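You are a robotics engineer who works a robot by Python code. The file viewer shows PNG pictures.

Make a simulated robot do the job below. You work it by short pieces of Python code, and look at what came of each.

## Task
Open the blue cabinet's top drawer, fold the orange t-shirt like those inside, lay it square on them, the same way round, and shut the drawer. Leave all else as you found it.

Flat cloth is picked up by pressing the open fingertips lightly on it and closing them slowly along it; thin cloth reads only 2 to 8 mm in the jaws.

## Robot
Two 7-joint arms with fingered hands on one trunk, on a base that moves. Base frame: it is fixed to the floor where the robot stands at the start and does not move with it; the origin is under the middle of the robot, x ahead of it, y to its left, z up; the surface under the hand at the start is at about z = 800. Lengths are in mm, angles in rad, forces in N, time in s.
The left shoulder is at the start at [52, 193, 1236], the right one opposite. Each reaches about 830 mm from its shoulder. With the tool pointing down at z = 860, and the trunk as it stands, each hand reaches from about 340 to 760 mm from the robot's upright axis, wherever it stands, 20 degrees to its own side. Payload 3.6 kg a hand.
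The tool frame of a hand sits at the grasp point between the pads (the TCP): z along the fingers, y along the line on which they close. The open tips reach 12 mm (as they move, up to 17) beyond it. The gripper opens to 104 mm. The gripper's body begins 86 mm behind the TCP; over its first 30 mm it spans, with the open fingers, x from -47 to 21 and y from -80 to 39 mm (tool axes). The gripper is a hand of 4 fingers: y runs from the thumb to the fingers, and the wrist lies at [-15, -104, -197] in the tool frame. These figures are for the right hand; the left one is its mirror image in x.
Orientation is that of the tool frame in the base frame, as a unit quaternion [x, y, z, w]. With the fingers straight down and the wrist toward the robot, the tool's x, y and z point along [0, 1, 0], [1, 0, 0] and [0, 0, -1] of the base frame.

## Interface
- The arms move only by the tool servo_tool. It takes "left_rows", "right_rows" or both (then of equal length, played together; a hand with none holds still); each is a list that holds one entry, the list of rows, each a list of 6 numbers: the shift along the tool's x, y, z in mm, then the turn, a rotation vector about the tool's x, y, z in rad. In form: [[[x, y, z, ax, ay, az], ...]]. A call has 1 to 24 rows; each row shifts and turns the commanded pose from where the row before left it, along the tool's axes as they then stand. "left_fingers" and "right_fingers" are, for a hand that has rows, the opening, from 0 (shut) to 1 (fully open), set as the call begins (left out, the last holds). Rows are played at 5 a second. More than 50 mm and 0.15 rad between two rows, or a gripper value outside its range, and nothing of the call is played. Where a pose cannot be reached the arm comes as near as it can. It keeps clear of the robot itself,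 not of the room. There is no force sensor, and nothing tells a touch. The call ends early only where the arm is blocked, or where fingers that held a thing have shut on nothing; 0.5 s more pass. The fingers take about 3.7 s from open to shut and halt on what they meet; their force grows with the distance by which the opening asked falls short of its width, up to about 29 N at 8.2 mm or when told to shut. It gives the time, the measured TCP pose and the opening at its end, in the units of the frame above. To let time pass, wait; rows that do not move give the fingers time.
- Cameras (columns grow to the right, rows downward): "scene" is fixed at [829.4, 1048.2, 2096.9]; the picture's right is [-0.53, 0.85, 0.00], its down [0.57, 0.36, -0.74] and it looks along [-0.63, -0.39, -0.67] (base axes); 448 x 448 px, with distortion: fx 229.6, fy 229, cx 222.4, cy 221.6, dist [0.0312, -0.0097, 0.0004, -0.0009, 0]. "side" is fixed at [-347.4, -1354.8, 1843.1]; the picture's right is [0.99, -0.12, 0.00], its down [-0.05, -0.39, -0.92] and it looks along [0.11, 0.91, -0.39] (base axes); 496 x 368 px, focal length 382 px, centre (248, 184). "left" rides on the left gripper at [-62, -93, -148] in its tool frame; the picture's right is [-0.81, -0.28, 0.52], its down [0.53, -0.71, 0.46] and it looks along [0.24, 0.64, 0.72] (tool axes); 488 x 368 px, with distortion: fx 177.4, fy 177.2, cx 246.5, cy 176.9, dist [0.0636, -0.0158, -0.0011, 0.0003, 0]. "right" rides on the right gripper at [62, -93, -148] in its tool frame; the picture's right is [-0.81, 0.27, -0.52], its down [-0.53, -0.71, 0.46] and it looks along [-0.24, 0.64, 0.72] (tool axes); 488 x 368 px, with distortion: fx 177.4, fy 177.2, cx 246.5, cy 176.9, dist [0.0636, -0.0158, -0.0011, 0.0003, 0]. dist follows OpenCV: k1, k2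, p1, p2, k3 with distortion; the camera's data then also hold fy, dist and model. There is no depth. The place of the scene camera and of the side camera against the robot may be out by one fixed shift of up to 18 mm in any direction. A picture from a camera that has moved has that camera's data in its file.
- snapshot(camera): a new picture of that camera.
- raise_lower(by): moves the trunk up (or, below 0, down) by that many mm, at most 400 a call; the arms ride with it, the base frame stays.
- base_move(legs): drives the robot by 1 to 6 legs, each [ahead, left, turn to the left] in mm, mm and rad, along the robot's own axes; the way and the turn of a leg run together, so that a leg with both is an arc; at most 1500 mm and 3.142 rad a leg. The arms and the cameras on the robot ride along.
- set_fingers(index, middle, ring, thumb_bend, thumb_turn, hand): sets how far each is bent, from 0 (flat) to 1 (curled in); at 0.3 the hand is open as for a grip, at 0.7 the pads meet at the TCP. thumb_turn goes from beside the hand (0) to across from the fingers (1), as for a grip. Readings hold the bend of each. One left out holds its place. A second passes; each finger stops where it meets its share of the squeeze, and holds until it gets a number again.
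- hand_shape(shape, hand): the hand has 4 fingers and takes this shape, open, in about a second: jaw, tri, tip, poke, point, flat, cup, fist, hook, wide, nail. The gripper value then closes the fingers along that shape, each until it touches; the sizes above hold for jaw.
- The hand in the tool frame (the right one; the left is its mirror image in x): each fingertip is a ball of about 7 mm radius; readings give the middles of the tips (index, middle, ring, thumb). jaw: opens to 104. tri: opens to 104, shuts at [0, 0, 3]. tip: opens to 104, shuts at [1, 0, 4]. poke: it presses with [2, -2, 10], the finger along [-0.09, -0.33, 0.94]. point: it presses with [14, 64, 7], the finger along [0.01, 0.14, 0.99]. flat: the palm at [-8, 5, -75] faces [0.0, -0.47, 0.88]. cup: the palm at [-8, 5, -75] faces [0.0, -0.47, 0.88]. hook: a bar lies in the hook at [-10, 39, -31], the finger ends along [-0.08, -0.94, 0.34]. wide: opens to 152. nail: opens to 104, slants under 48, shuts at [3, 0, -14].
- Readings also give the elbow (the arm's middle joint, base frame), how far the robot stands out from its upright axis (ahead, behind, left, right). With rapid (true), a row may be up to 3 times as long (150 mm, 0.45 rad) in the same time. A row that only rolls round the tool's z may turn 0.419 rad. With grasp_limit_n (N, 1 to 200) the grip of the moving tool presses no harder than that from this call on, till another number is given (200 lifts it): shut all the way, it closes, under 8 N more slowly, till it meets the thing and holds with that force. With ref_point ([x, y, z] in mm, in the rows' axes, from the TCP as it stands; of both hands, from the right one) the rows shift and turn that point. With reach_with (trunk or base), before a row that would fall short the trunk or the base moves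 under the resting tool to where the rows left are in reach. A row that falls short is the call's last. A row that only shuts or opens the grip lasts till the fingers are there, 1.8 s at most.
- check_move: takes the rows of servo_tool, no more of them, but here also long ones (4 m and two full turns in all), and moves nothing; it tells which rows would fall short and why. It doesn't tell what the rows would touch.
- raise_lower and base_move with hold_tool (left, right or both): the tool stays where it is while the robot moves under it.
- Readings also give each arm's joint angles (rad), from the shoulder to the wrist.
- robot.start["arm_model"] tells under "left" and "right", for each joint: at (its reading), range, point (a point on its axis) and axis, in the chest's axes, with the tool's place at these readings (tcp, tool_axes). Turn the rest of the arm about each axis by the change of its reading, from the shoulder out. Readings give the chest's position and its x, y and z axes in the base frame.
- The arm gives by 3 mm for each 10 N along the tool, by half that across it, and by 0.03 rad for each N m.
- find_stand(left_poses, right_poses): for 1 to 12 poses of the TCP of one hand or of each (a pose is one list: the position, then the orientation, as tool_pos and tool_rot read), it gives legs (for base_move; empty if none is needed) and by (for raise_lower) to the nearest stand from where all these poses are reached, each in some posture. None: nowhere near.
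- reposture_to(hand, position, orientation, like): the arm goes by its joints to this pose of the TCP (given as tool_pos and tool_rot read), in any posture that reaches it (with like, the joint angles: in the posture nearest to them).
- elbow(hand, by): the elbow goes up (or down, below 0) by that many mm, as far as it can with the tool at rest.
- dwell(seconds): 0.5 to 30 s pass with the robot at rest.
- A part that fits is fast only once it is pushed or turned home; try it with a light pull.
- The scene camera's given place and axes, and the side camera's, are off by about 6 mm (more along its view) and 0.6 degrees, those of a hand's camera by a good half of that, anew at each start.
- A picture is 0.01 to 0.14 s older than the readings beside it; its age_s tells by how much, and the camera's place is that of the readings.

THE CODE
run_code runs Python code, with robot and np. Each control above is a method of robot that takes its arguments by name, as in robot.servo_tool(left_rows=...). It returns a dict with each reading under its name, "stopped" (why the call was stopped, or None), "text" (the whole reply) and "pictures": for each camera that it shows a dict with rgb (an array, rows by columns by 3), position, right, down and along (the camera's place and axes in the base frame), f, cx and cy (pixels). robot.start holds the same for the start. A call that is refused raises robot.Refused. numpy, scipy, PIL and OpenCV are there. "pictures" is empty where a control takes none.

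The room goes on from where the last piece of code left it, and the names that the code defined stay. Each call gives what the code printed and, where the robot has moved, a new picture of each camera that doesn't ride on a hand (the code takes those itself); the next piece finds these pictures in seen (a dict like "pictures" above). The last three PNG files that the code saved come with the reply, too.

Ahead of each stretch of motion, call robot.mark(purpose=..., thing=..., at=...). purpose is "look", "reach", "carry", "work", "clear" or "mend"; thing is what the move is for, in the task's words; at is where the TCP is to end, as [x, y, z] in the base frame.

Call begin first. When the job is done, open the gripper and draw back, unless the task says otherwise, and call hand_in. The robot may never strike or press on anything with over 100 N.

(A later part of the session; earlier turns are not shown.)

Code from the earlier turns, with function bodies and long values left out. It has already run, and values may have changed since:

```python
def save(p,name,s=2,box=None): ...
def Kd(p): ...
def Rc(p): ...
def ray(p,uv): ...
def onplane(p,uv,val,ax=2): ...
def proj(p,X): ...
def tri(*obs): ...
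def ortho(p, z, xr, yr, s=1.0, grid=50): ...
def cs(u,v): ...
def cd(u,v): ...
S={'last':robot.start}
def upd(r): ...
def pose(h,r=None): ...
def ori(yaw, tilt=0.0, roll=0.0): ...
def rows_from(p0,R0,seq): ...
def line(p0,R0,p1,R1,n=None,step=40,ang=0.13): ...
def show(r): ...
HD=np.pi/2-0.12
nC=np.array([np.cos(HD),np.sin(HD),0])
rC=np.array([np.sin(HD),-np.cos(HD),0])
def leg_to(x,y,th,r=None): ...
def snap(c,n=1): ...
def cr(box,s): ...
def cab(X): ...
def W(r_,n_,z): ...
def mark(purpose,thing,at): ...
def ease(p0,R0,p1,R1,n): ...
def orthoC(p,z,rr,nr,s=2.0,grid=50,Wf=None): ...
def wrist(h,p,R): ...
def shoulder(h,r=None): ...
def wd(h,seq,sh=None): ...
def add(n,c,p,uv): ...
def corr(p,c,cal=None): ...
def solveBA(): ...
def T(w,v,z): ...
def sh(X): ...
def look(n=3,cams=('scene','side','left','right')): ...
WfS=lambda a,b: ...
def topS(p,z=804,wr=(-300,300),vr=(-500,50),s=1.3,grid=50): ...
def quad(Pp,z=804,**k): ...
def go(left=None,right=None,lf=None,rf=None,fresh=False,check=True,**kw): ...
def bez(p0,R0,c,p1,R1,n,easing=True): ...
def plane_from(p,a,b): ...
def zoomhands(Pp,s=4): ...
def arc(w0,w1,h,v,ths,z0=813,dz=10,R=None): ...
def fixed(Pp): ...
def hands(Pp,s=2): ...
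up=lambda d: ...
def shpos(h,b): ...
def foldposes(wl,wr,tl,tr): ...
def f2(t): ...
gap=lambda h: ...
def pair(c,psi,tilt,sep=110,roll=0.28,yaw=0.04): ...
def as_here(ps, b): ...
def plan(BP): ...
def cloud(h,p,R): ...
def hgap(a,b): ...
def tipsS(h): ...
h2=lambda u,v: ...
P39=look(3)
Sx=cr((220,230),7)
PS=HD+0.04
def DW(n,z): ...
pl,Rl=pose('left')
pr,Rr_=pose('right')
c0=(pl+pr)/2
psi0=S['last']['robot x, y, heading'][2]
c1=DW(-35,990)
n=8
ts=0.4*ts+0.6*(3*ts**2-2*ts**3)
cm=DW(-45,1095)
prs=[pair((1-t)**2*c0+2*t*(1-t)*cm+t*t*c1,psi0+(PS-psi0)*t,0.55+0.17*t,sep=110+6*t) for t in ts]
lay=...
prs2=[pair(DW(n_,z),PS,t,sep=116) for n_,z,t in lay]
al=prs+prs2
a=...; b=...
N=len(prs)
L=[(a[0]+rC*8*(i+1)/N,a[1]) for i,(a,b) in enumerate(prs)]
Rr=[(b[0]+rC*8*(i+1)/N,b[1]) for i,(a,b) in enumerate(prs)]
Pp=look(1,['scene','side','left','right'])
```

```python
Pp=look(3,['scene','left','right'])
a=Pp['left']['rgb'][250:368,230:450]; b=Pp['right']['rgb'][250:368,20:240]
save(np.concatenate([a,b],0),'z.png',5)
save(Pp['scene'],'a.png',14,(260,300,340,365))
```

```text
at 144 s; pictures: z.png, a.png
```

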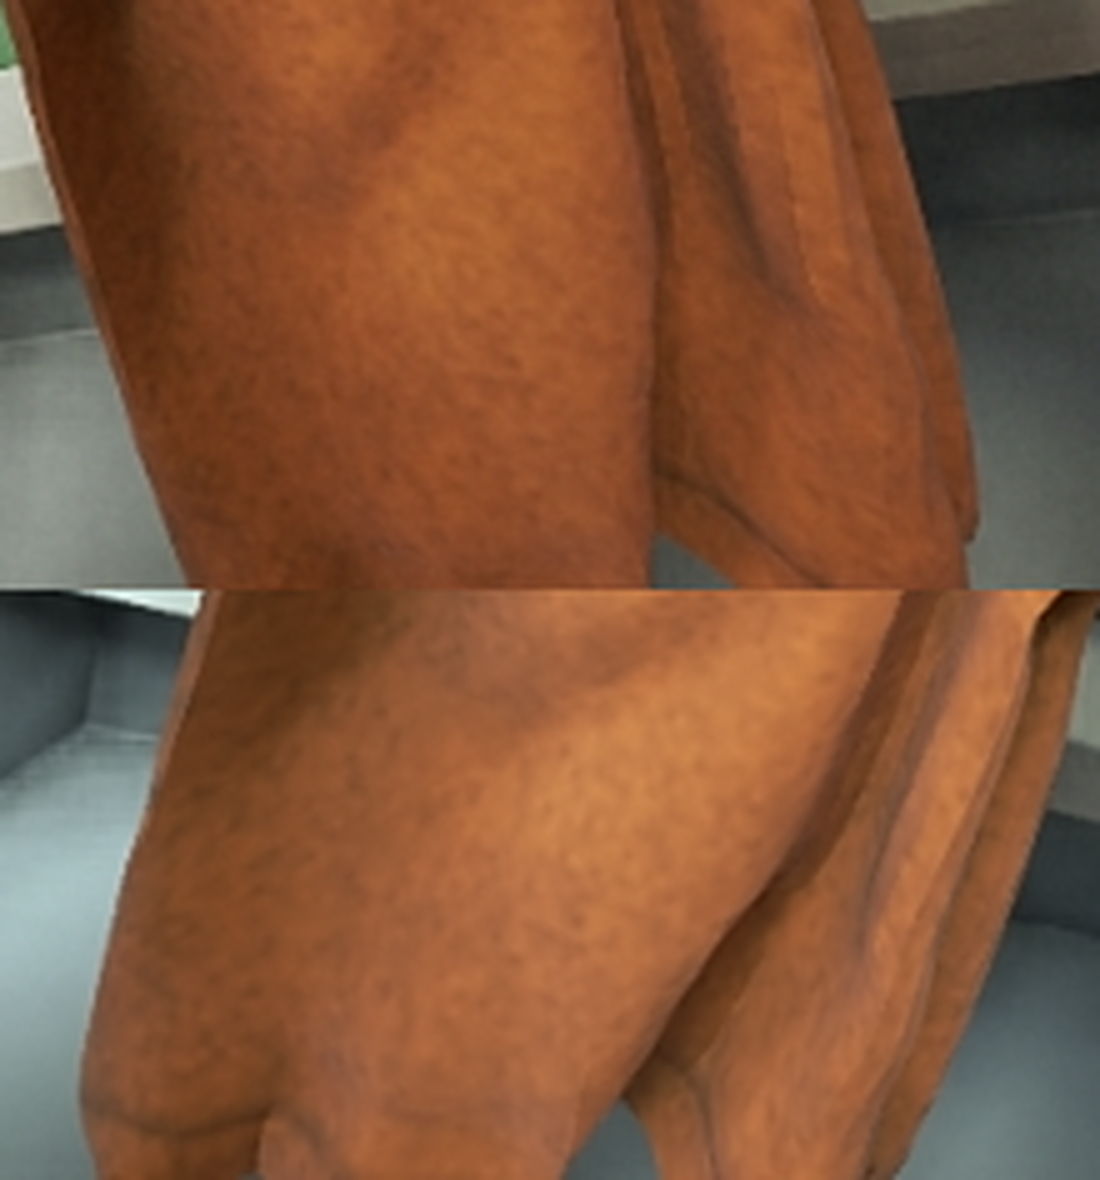

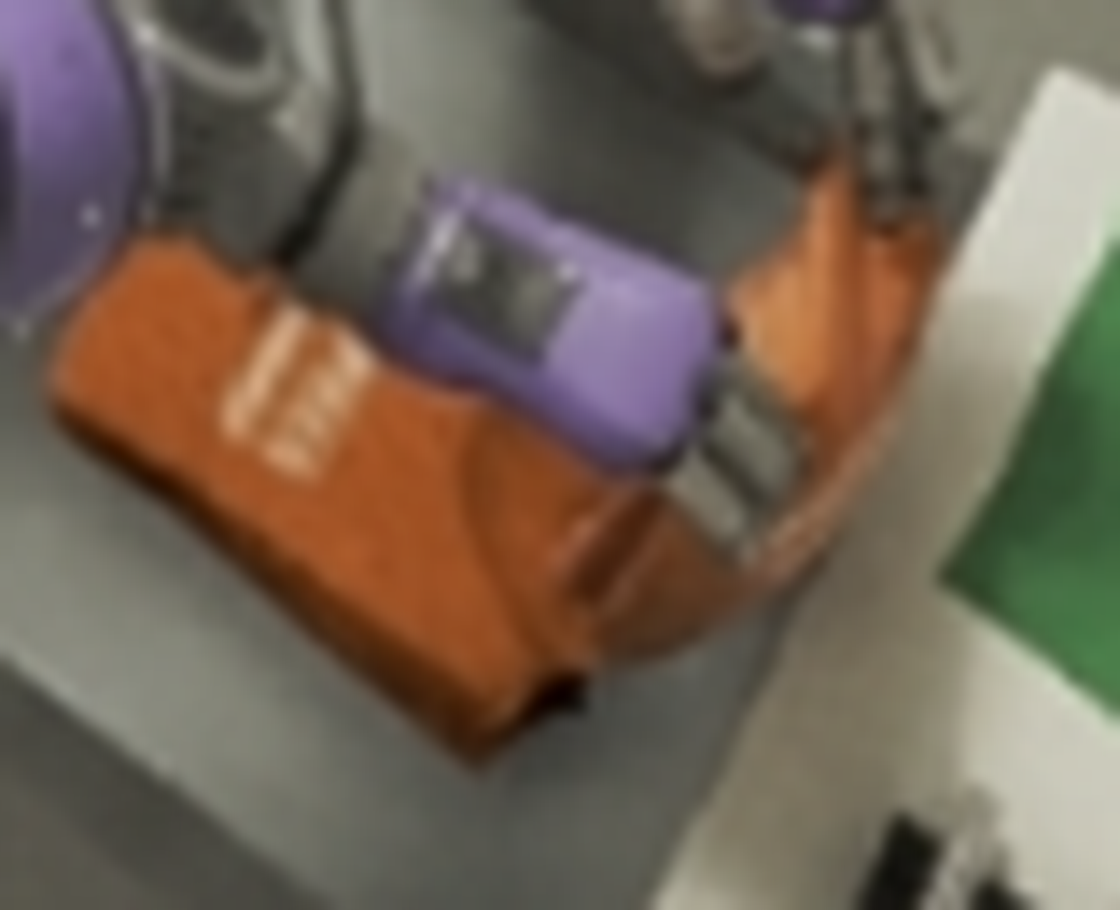

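```python
cl=cr((230,250),5); crr=lambda u,v:cr((20,250),5)(u,v-590); cs=cr((260,300),14)
for nm,ol,orr in [('notch edge',(660,535),(622,1100)),('hemline',(660,478),(660,1060)),('chest corner',(975,535),(895,1185))]:
    X,e=tri((Pp['left'],cl(*ol)),(Pp['right'],crr(*orr))); print(nm,cab(X),e)
X,e=tri((Pp['left'],cl(975,535)),(Pp['scene'],cs(600,665))); print('chest c',cab(X),e)
X,e=tri((Pp['right'],crr(895,1185)),(Pp['scene'],cs(600,665))); print('chest c',cab(X),e)
for n in (-40,-55,-70):
    for cam,uv in (('right',crr(85,1100)),('right',crr(100,1175)),('left',cl(965,585))):
        o,v=ray(Pp[cam],uv); t=(n-cab(o)[1])/(v@nC); print(n,cam,cab(o+v*t))
```

```text
notch edge [ 28.2 -68.4 850.4] [1.8, 1.8]
hemline [ 31.8 -61.8 851.7] [1.2, 1.2]
chest corner [ 84.3 -48.9 812.5] [0.7, 0.7]
chest c [ 85.7 -43.4 804.7] [1.5, 1.5]
chest c [ 85.1 -42.6 804.6] [0.6, 0.6]
-40 right [-76.3 -40.  786.2]
-40 right [-71.7 -40.  766.5]
-40 left [ 85.1 -40.  784.5]
-55 right [-64.6 -55.  811.8]
-55 right [-60.4 -55.  794. ]
-55 left [ 78.4 -55.  809.5]
-70 right [-52.8 -70.  837.4]
-70 right [-49.  -70.  821.5]
-70 left [ 71.6 -70.  834.6]
at 144 s; pictures: none, as the robot has not moved
```

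```python
lay=[(-38,970,.72,8),(-52,952,.7,8),(-77,933,.66,7),(-106,912,.6,5),(-136,890,.53,3),(-164,868,.45,2)]
q=[pair(DW(n,z)+rC*b,PS,t,116) for n,z,t,b in lay]
mark('carry','orange t-shirt onto the stack in the top drawer',q[-1][1][0])
r=go([a for a,b in q],[b for a,b in q])
Pp=look(2,['scene','side','left','right'])
save(Pp['scene'],'a.png',9,(250,270,350,380))
hands(Pp)
```

```text
left at [-534.   848.7  867.5] err [-0.  -0.6 -0.5] rot err [-0.001 -0.     0.001] w 0.0 [[-6.9, 3.3, 3.8], [5.1, 6.3, 5.5], [27.7, 0.7, -0.4], [6.0, -11.3, 3.2]]
right at [-420.1  837.   867.2] err [-1.6  0.1 -0.8] rot err [ 0.001 -0.004  0.002] w 0.0 [[6.5, 5.9, 5.2], [-11.4, -2.1, 2.3], [-27.4, 0.1, 0.8], [12.7, -10.4, 3.3]]
t 146.4 stopped None
at 147 s; pictures: scene, side, a.png, hands.png
```

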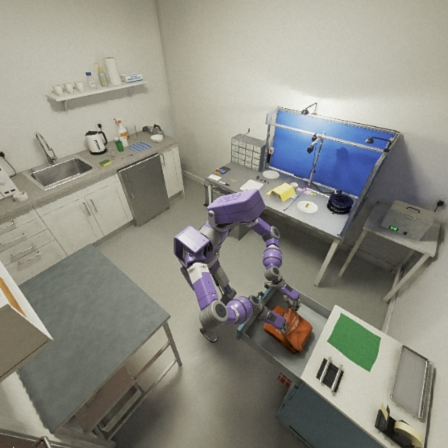

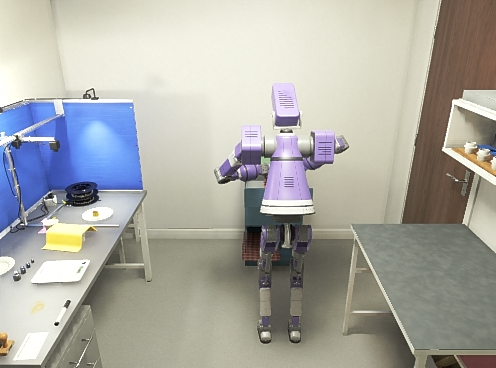

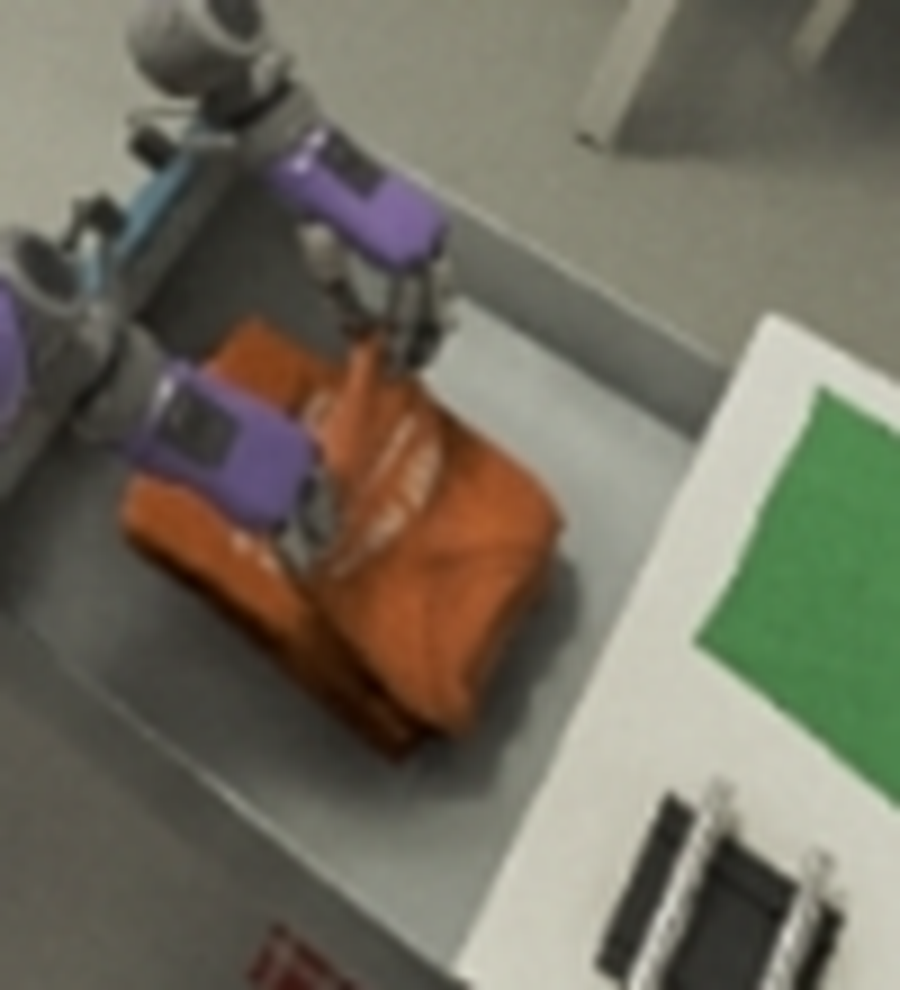

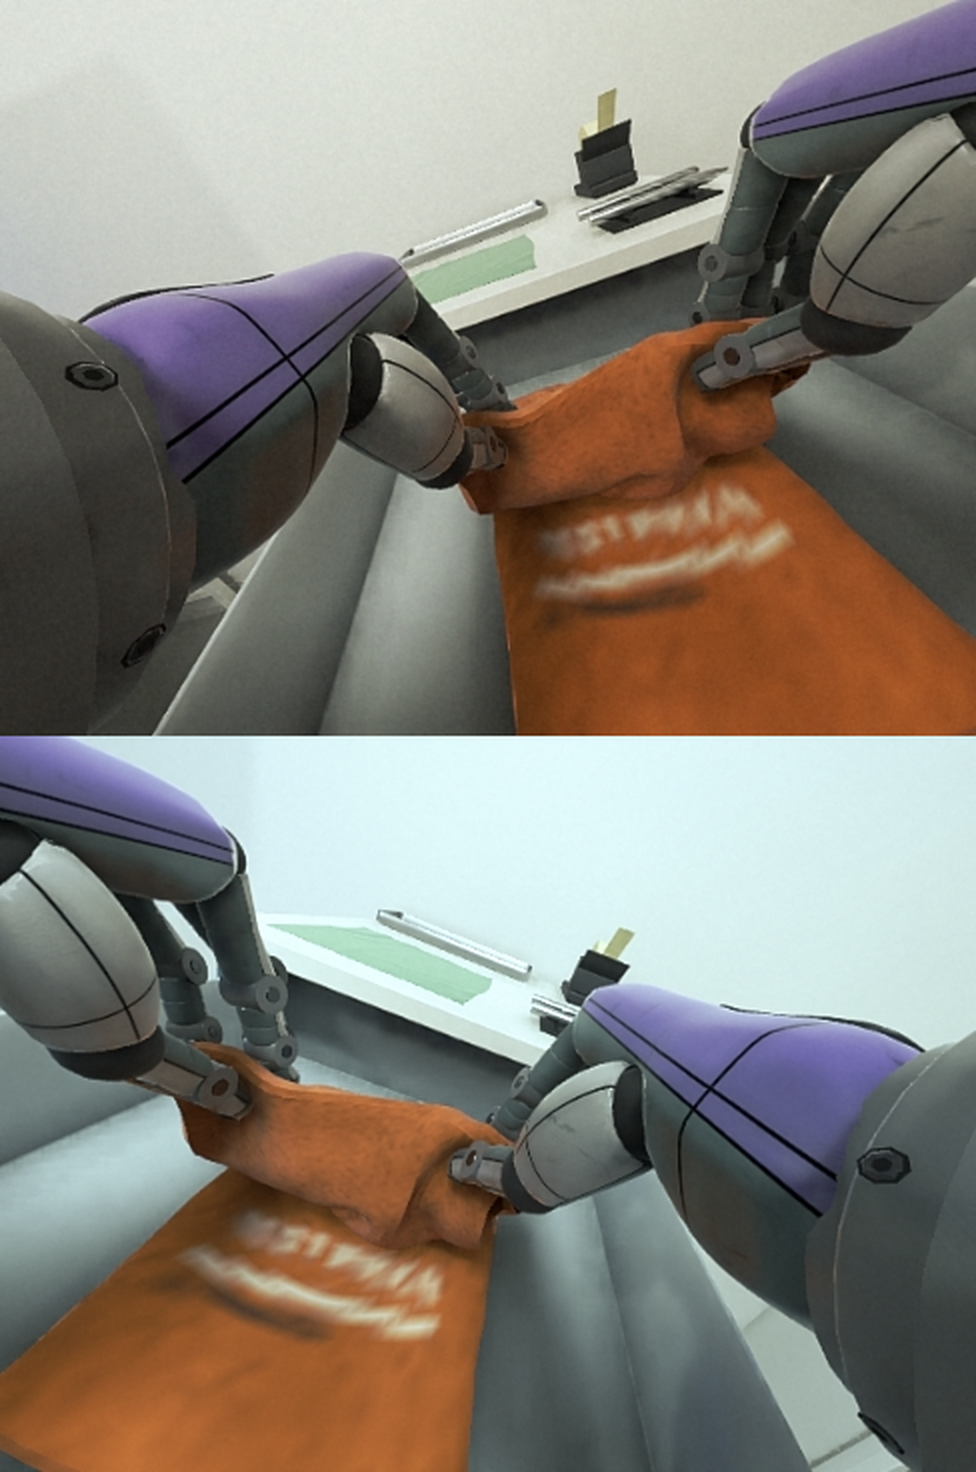

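```python
Pp=look(6,['scene','left','right'])
a=orthoC(Pp['scene'],790,(-120,170),(-300,30),3.0)
save(a,'o.png',1)
save(Pp['scene'],'a.png',16,(265,305,325,365))
zoomhands(Pp)
```

```text
at 147 s; pictures: o.png, a.png, zoom.png
```

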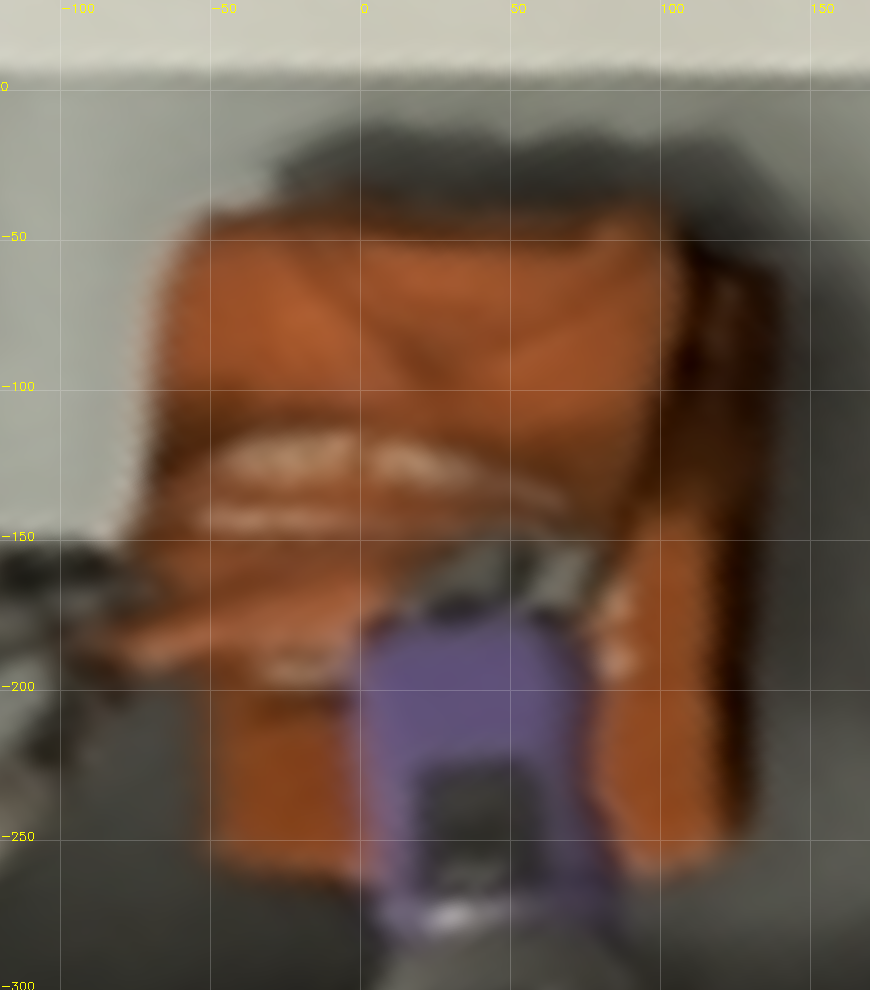

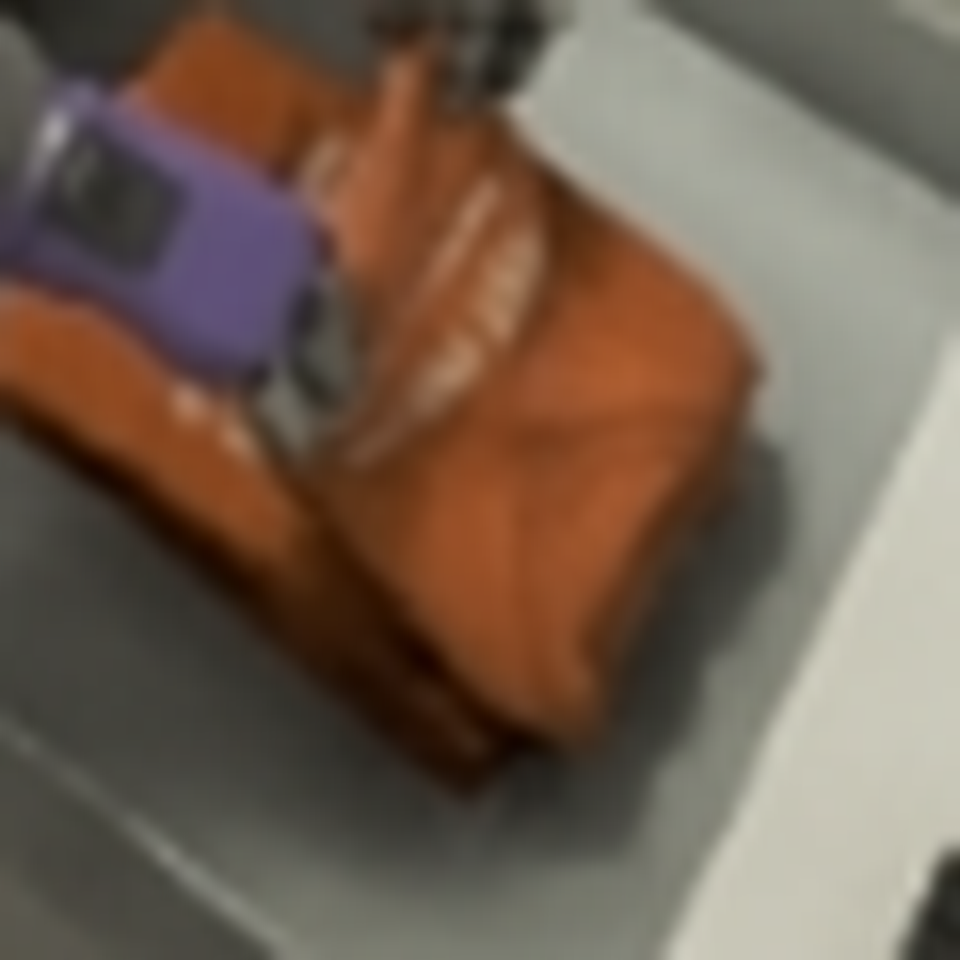

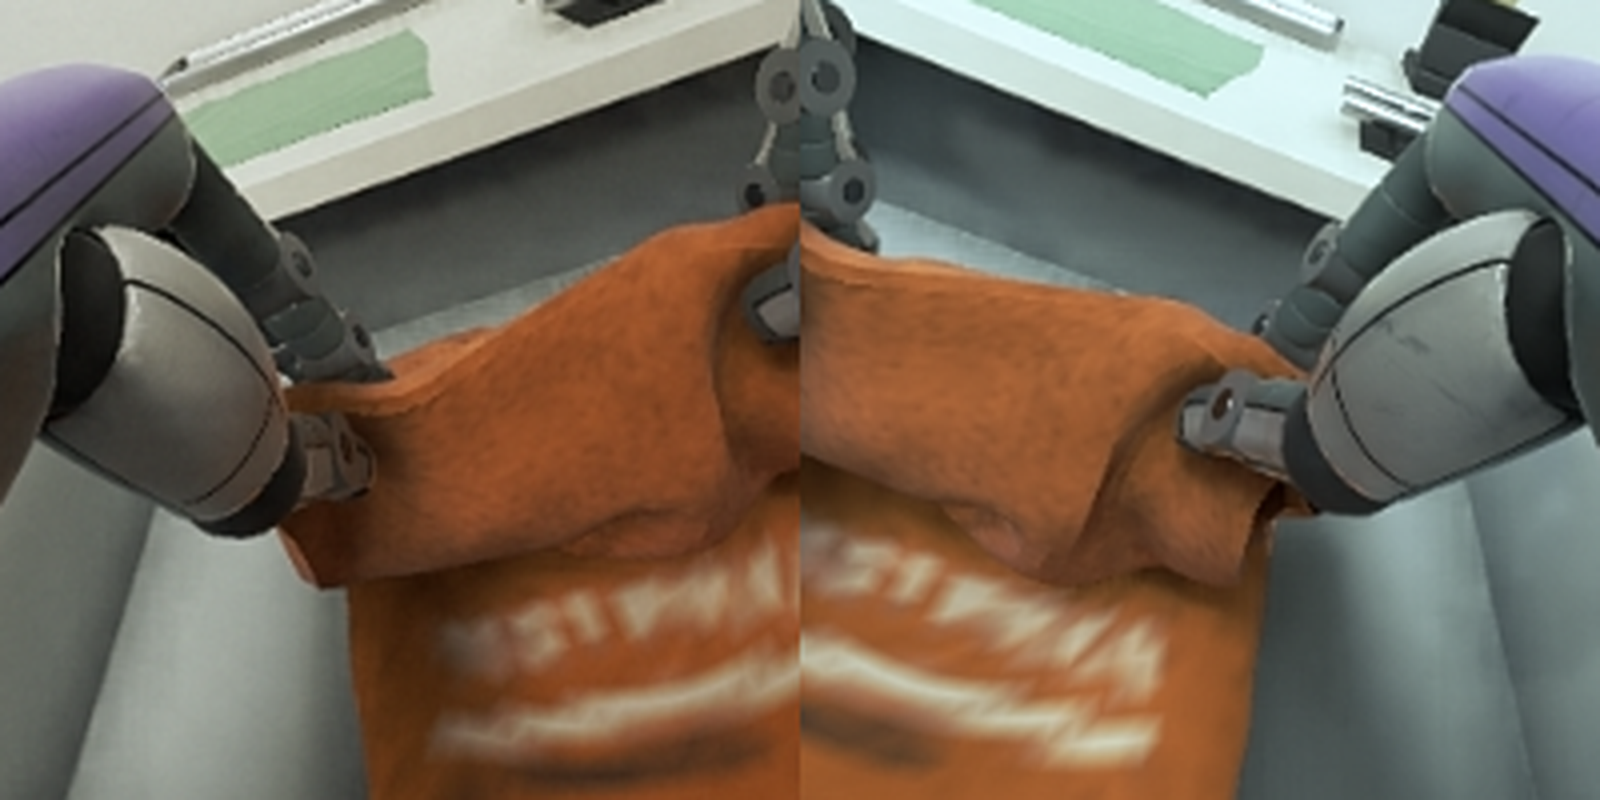

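```python
# thumb geometry from the other hand's camera
print(S['last'].keys())
save(Pp['left'],'l.png',3,(300,0,488,250)); save(Pp['right'],'r.png',3,(0,0,188,250))
```

```text
dict_keys(['stopped', 'text', 't', 'left_tool_pos', 'left_tool_rot', 'left_gripper_width', 'left_shape', 'left_bend', 'left_fingertips', 'left_joint angles', 'left_elbow', 'right_tool_pos', 'right_tool_rot', 'right_gripper_width', 'right_shape', 'right_bend', 'right_fingertips', 'right_joint angles', 'right_elbow', "left joints allow a turn about the tool's z of", "right joints allow a turn about the tool's z of", 'trunk travel left (down, up)', 'robot x, y, heading', 'stands out', 'chest position', 'chest axes', 'pictures'])
at 147 s; pictures: l.png, r.png
```

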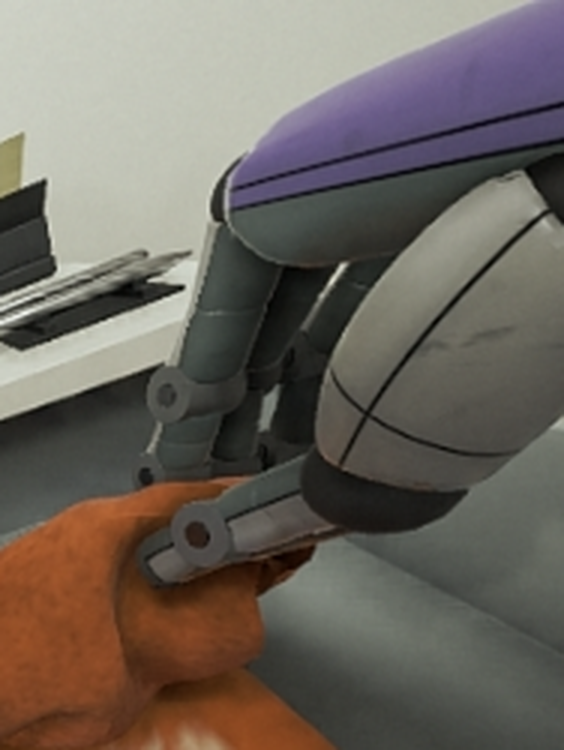

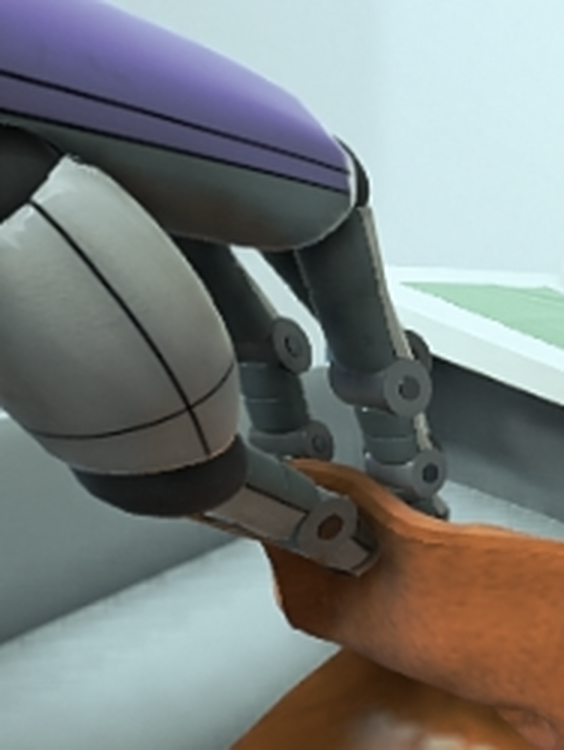

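```python
lay=[(-189,848,.36,1),(-210,830,.27,0),(-226,814,.2,0),(-235,803,.15,0)]
q=[pair(DW(n,z)+rC*b,PS,t,116) for n,z,t,b in lay]
print([hgap(a,b) for a,b in q])
mark('carry','orange t-shirt onto the stack in the top drawer',q[-1][1][0])
r=go([a for a,b in q],[b for a,b in q])
Pp=look(4,['scene','left','right'])
a=orthoC(Pp['scene'],785,(-120,170),(-330,10),3.0)
save(a,'o.png',1)
save(Pp['scene'],'a.png',9,(240,270,340,380))
hands(Pp)
```

```text
[39, 45, 49, 52]
left at [-543.3  778.9  805.2] err [0.1 0.  2.2] rot err [ 0.006 -0.002  0.004] w 0.0 [[-6.9, 3.3, 3.8], [5.1, 6.3, 5.5], [27.6, -0.3, 0.0], [6.4, -11.8, 3.6]]
right at [-429.5  766.5  804.5] err [-1.4 -0.   1.5] rot err [ 0.006 -0.002  0.001] w 0.0 [[6.4, 5.1, 5.0], [-11.4, -2.1, 2.3], [-27.4, 0.1, 0.8], [12.7, -10.4, 3.3]]
t 148.5 stopped None
at 149 s; pictures: scene, side, o.png, a.png, hands.png
```

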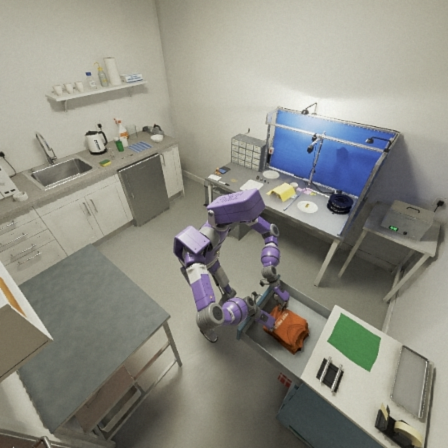

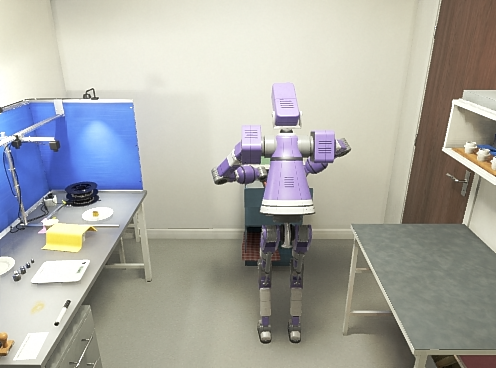

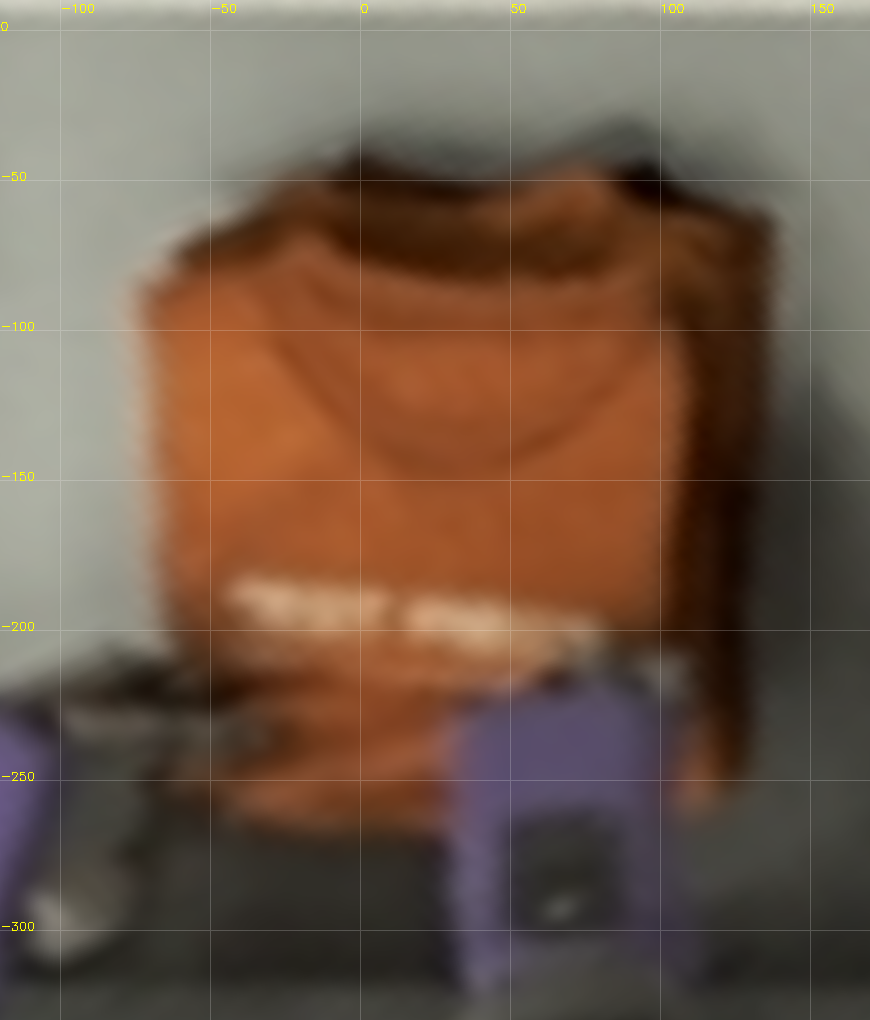

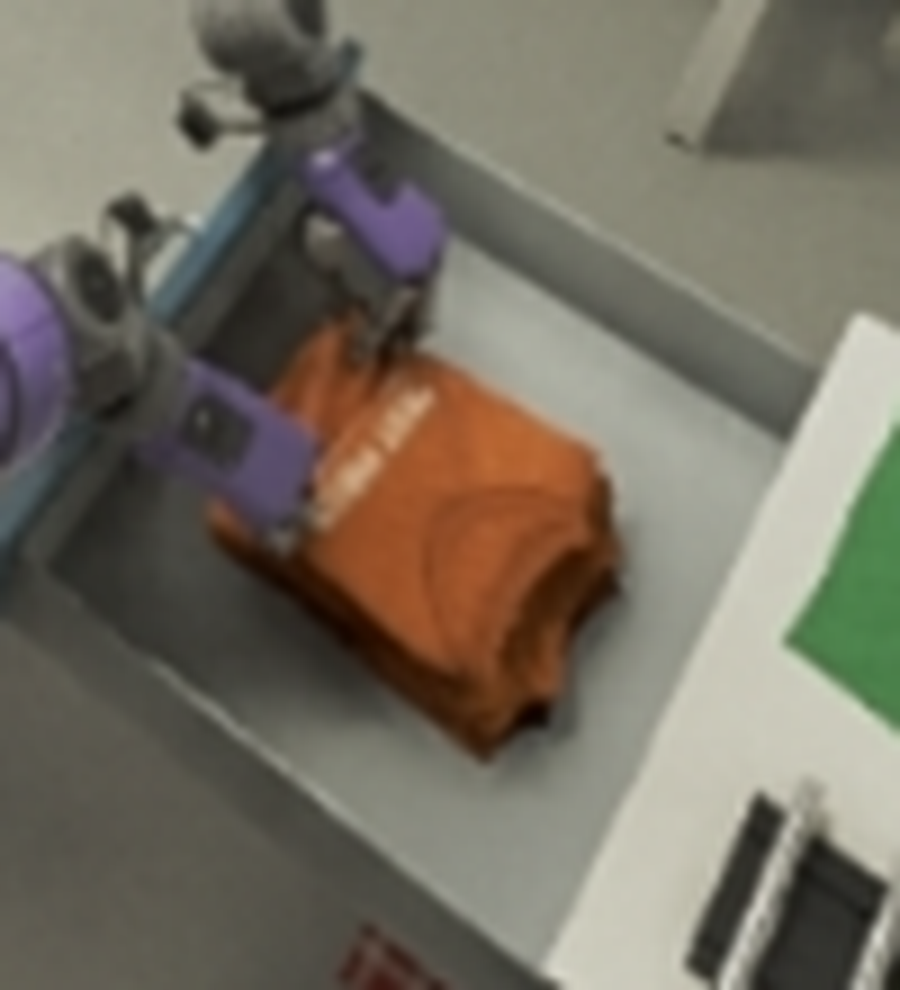

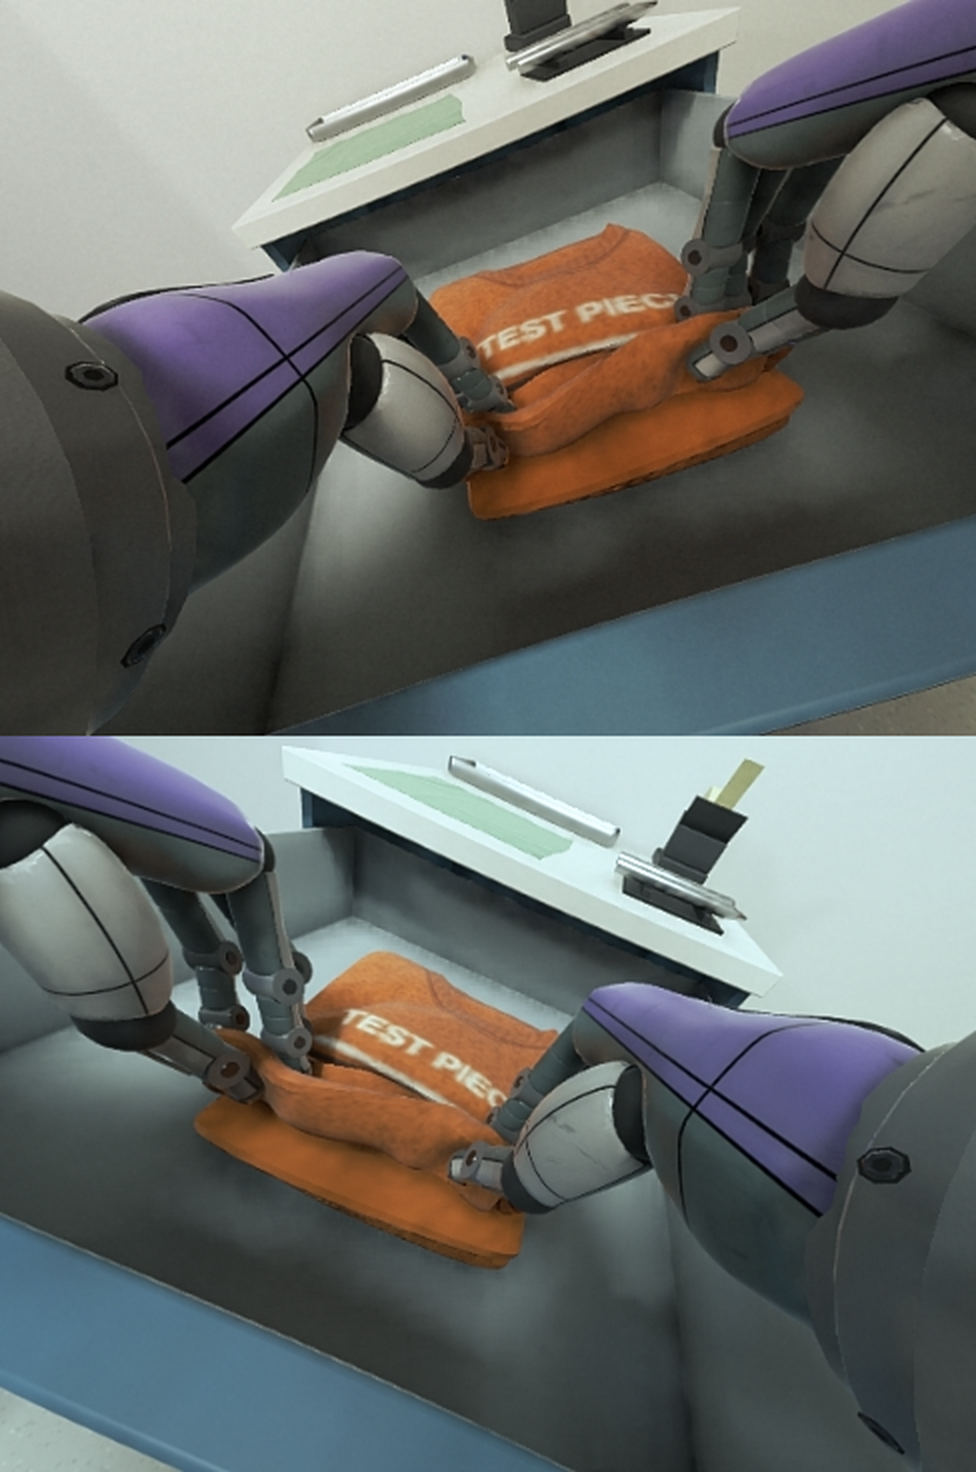

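```python
save(Pp['left'],'l.png',6,(205,100,415,270)); save(Pp['right'],'r.png',6,(85,95,295,275))
```

```text
at 149 s; pictures: l.png, r.png
```

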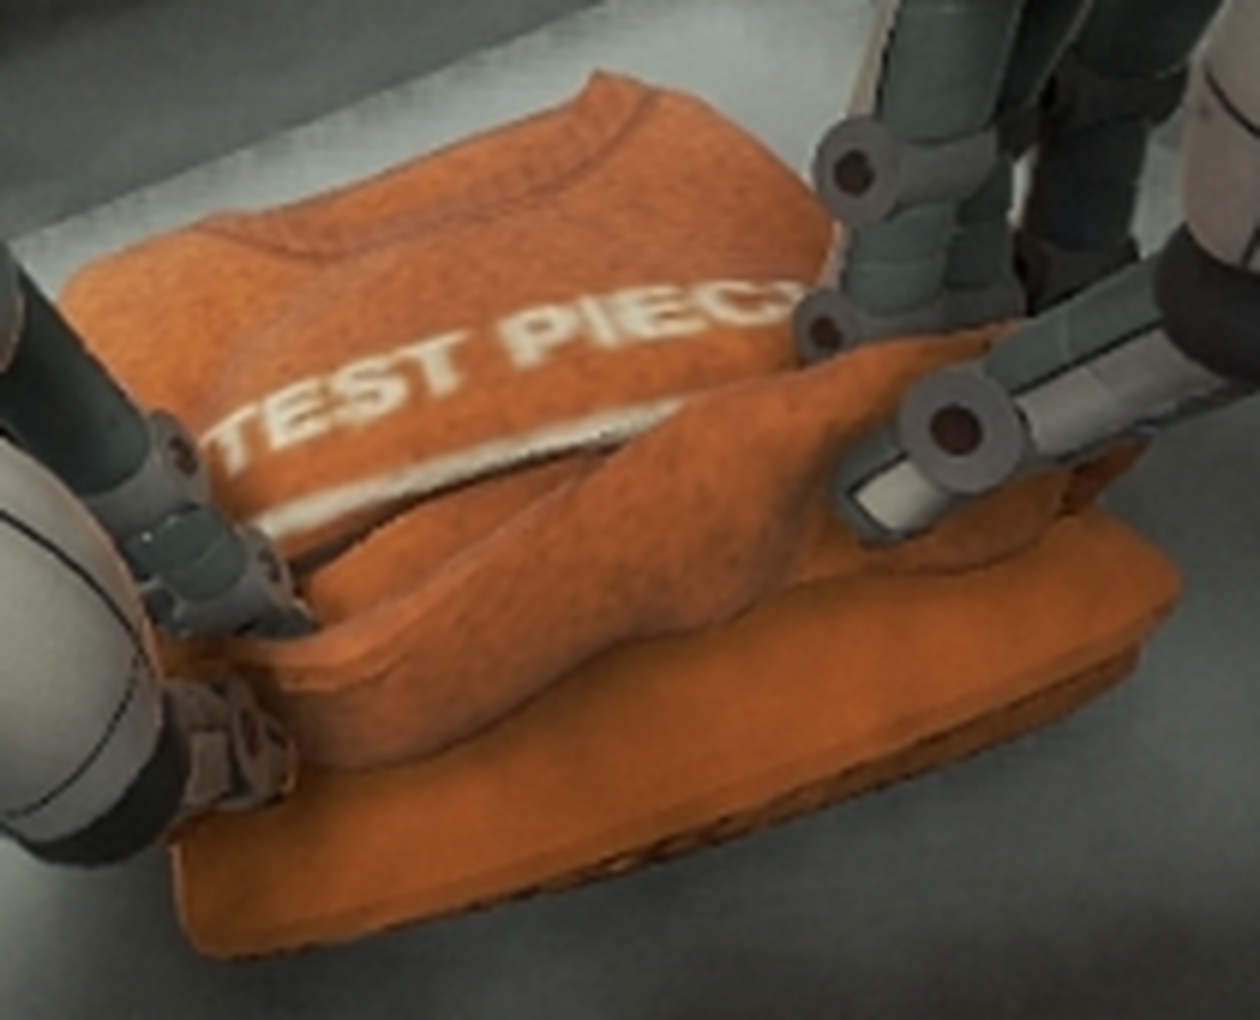

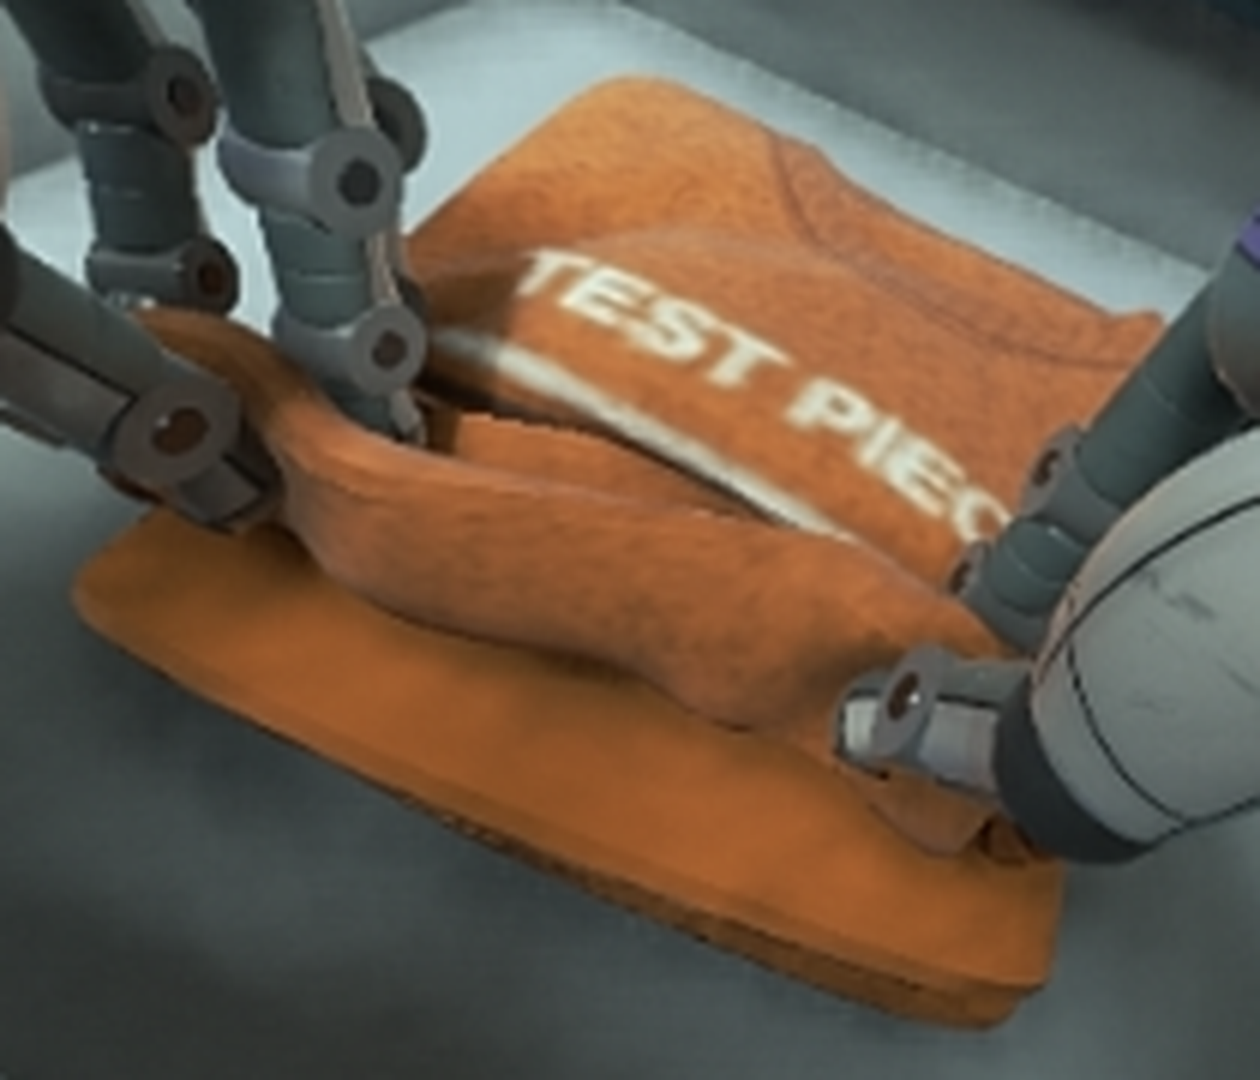

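```python
cl=cr((205,100),6); crr=cr((85,95),6); cs=cr((240,270),9)
pts={'collarL':((215,215),(812,148),(585,522)),'collarR':((598,72),(1150,315),None),'shoulderL':((72,278),(630,75),(597,455)),
'T1':((222,440),(548,265),None),'T2top':((435,345),(755,348),None),'T2bot':((450,390),(718,382),None),'Pbot':((525,365),(795,418),None),'E':((645,312),(915,480),None),
'stackFL':((195,945),(78,600),None),'stackFR':((1178,590),(1045,980),None),'stack dark':((620,862),(455,820),None),'ridge':((400,512),(570,425),None),'foldedge':((560,490),(650,505),None),'bulge':((700,625),(745,725),None)}
for k,(a,b,c) in pts.items():
    X,e=tri((Pp['left'],cl(*a)),(Pp['right'],crr(*b))); s=f'{k} {cab(X)} {e}'
    if c:
        X,e=tri((Pp['left'],cl(*a)),(Pp['right'],crr(*b)),(Pp['scene'],cs(*c))); s+=f'  3: {cab(X)} {e}'
    print(s)
```

```text
collarL [-14.2 -74.3 797.8] [0.0, 0.0]  3: [-15.5 -75.  799. ] [1.5, 1.7, 3.2]
collarR [ 88.8 -98.7 807.4] [0.2, 0.2]
shoulderL [ -53.7 -104.4  811.9] [0.4, 0.4]  3: [-59.9 -86.7 802.7] [2.9, 2.4, 1.2]
T1 [ -27.4 -183.7  810.3] [0.4, 0.4]
T2top [  17.5 -189.6  817.7] [0.1, 0.1]
T2bot [  16.1 -201.8  816.8] [0.3, 0.3]
Pbot [  30.6 -199.8  814.5] [0.4, 0.4]
E [  54.9 -196.9  811.8] [0.9, 0.9]
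stackFL [ -60.9 -259.6  767.7] [0.1, 0.1]
stackFR [ 110.9 -255.1  768.7] [1.2, 1.2]
stack dark [  11.7 -269.5  768.6] [0.5, 0.5]
ridge [  -0.7 -221.   811.5] [0.2, 0.2]
foldedge [  22.2 -238.2  821.5] [0.1, 0.1]
bulge [  44.5 -232.6  767.6] [0.6, 0.6]
at 149 s; pictures: none, as the robot has not moved
```

```python
lay=[(-231,805,.18,0.012),(-226,807,.21,0.025),(-221,808,.24,0.038),(-216,809,.27,0.05)]
q=[pair(DW(n,z),PS+d,t,116) for n,z,t,d in lay]
for h,i in (('left',0),('right',1)):
    c=np.array([cab(x) for x in cloud(h,*q[-1][i])]); m=(c[:,1]<-310); print(h,c[m].round())
mark('carry','orange t-shirt square onto the stack',q[-1][1][0])
r=go([a for a,b in q],[b for a,b in q])
P0=Pp
Pp=look(4,['scene','left','right'])
a=orthoC(Pp['scene'],795,(-120,170),(-330,10),2.5); b=orthoC(P0['scene'],795,(-120,170),(-330,10),2.5)
save(np.concatenate([b,a],1),'o.png',1)
save(Pp['left'],'l.png',5,(205,100,415,290)); save(Pp['right'],'r.png',5,(85,95,295,295))
```

```text
left [[ -37. -323.  875.]
 [  -1. -349.  939.]
 [  13. -348.  943.]
 [   5. -370.  953.]
 [ -42. -375.  973.]
 [-129. -379.  948.]
 [ -91. -335.  972.]]
right [[  71. -342.  939.]
 [  58. -344.  943.]
 [  70. -364.  953.]
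 [ 117. -360.  973.]
 [ 203. -349.  948.]
 [ 158. -312.  972.]]
left at [-542.   793.6  809.9] err [-0.3 -1.4  0.9] rot err [-0.     0.002 -0.003] w 0.0 [[-6.9, 3.3, 3.8], [5.1, 6.3, 5.5], [27.4, -0.4, -0.6], [6.1, -11.2, 2.7]]
right at [-427.4  787.5  809.6] err [-1.6 -0.9  0.6] rot err [ 0.    -0.001  0.008] w 0.0 [[6.4, 5.9, 4.9], [-11.4, -2.1, 2.3], [-27.4, 0.1, 0.8], [12.8, -10.3, 2.7]]
t 149.8 stopped None
at 150 s; pictures: scene, side, o.png, l.png, r.png
```

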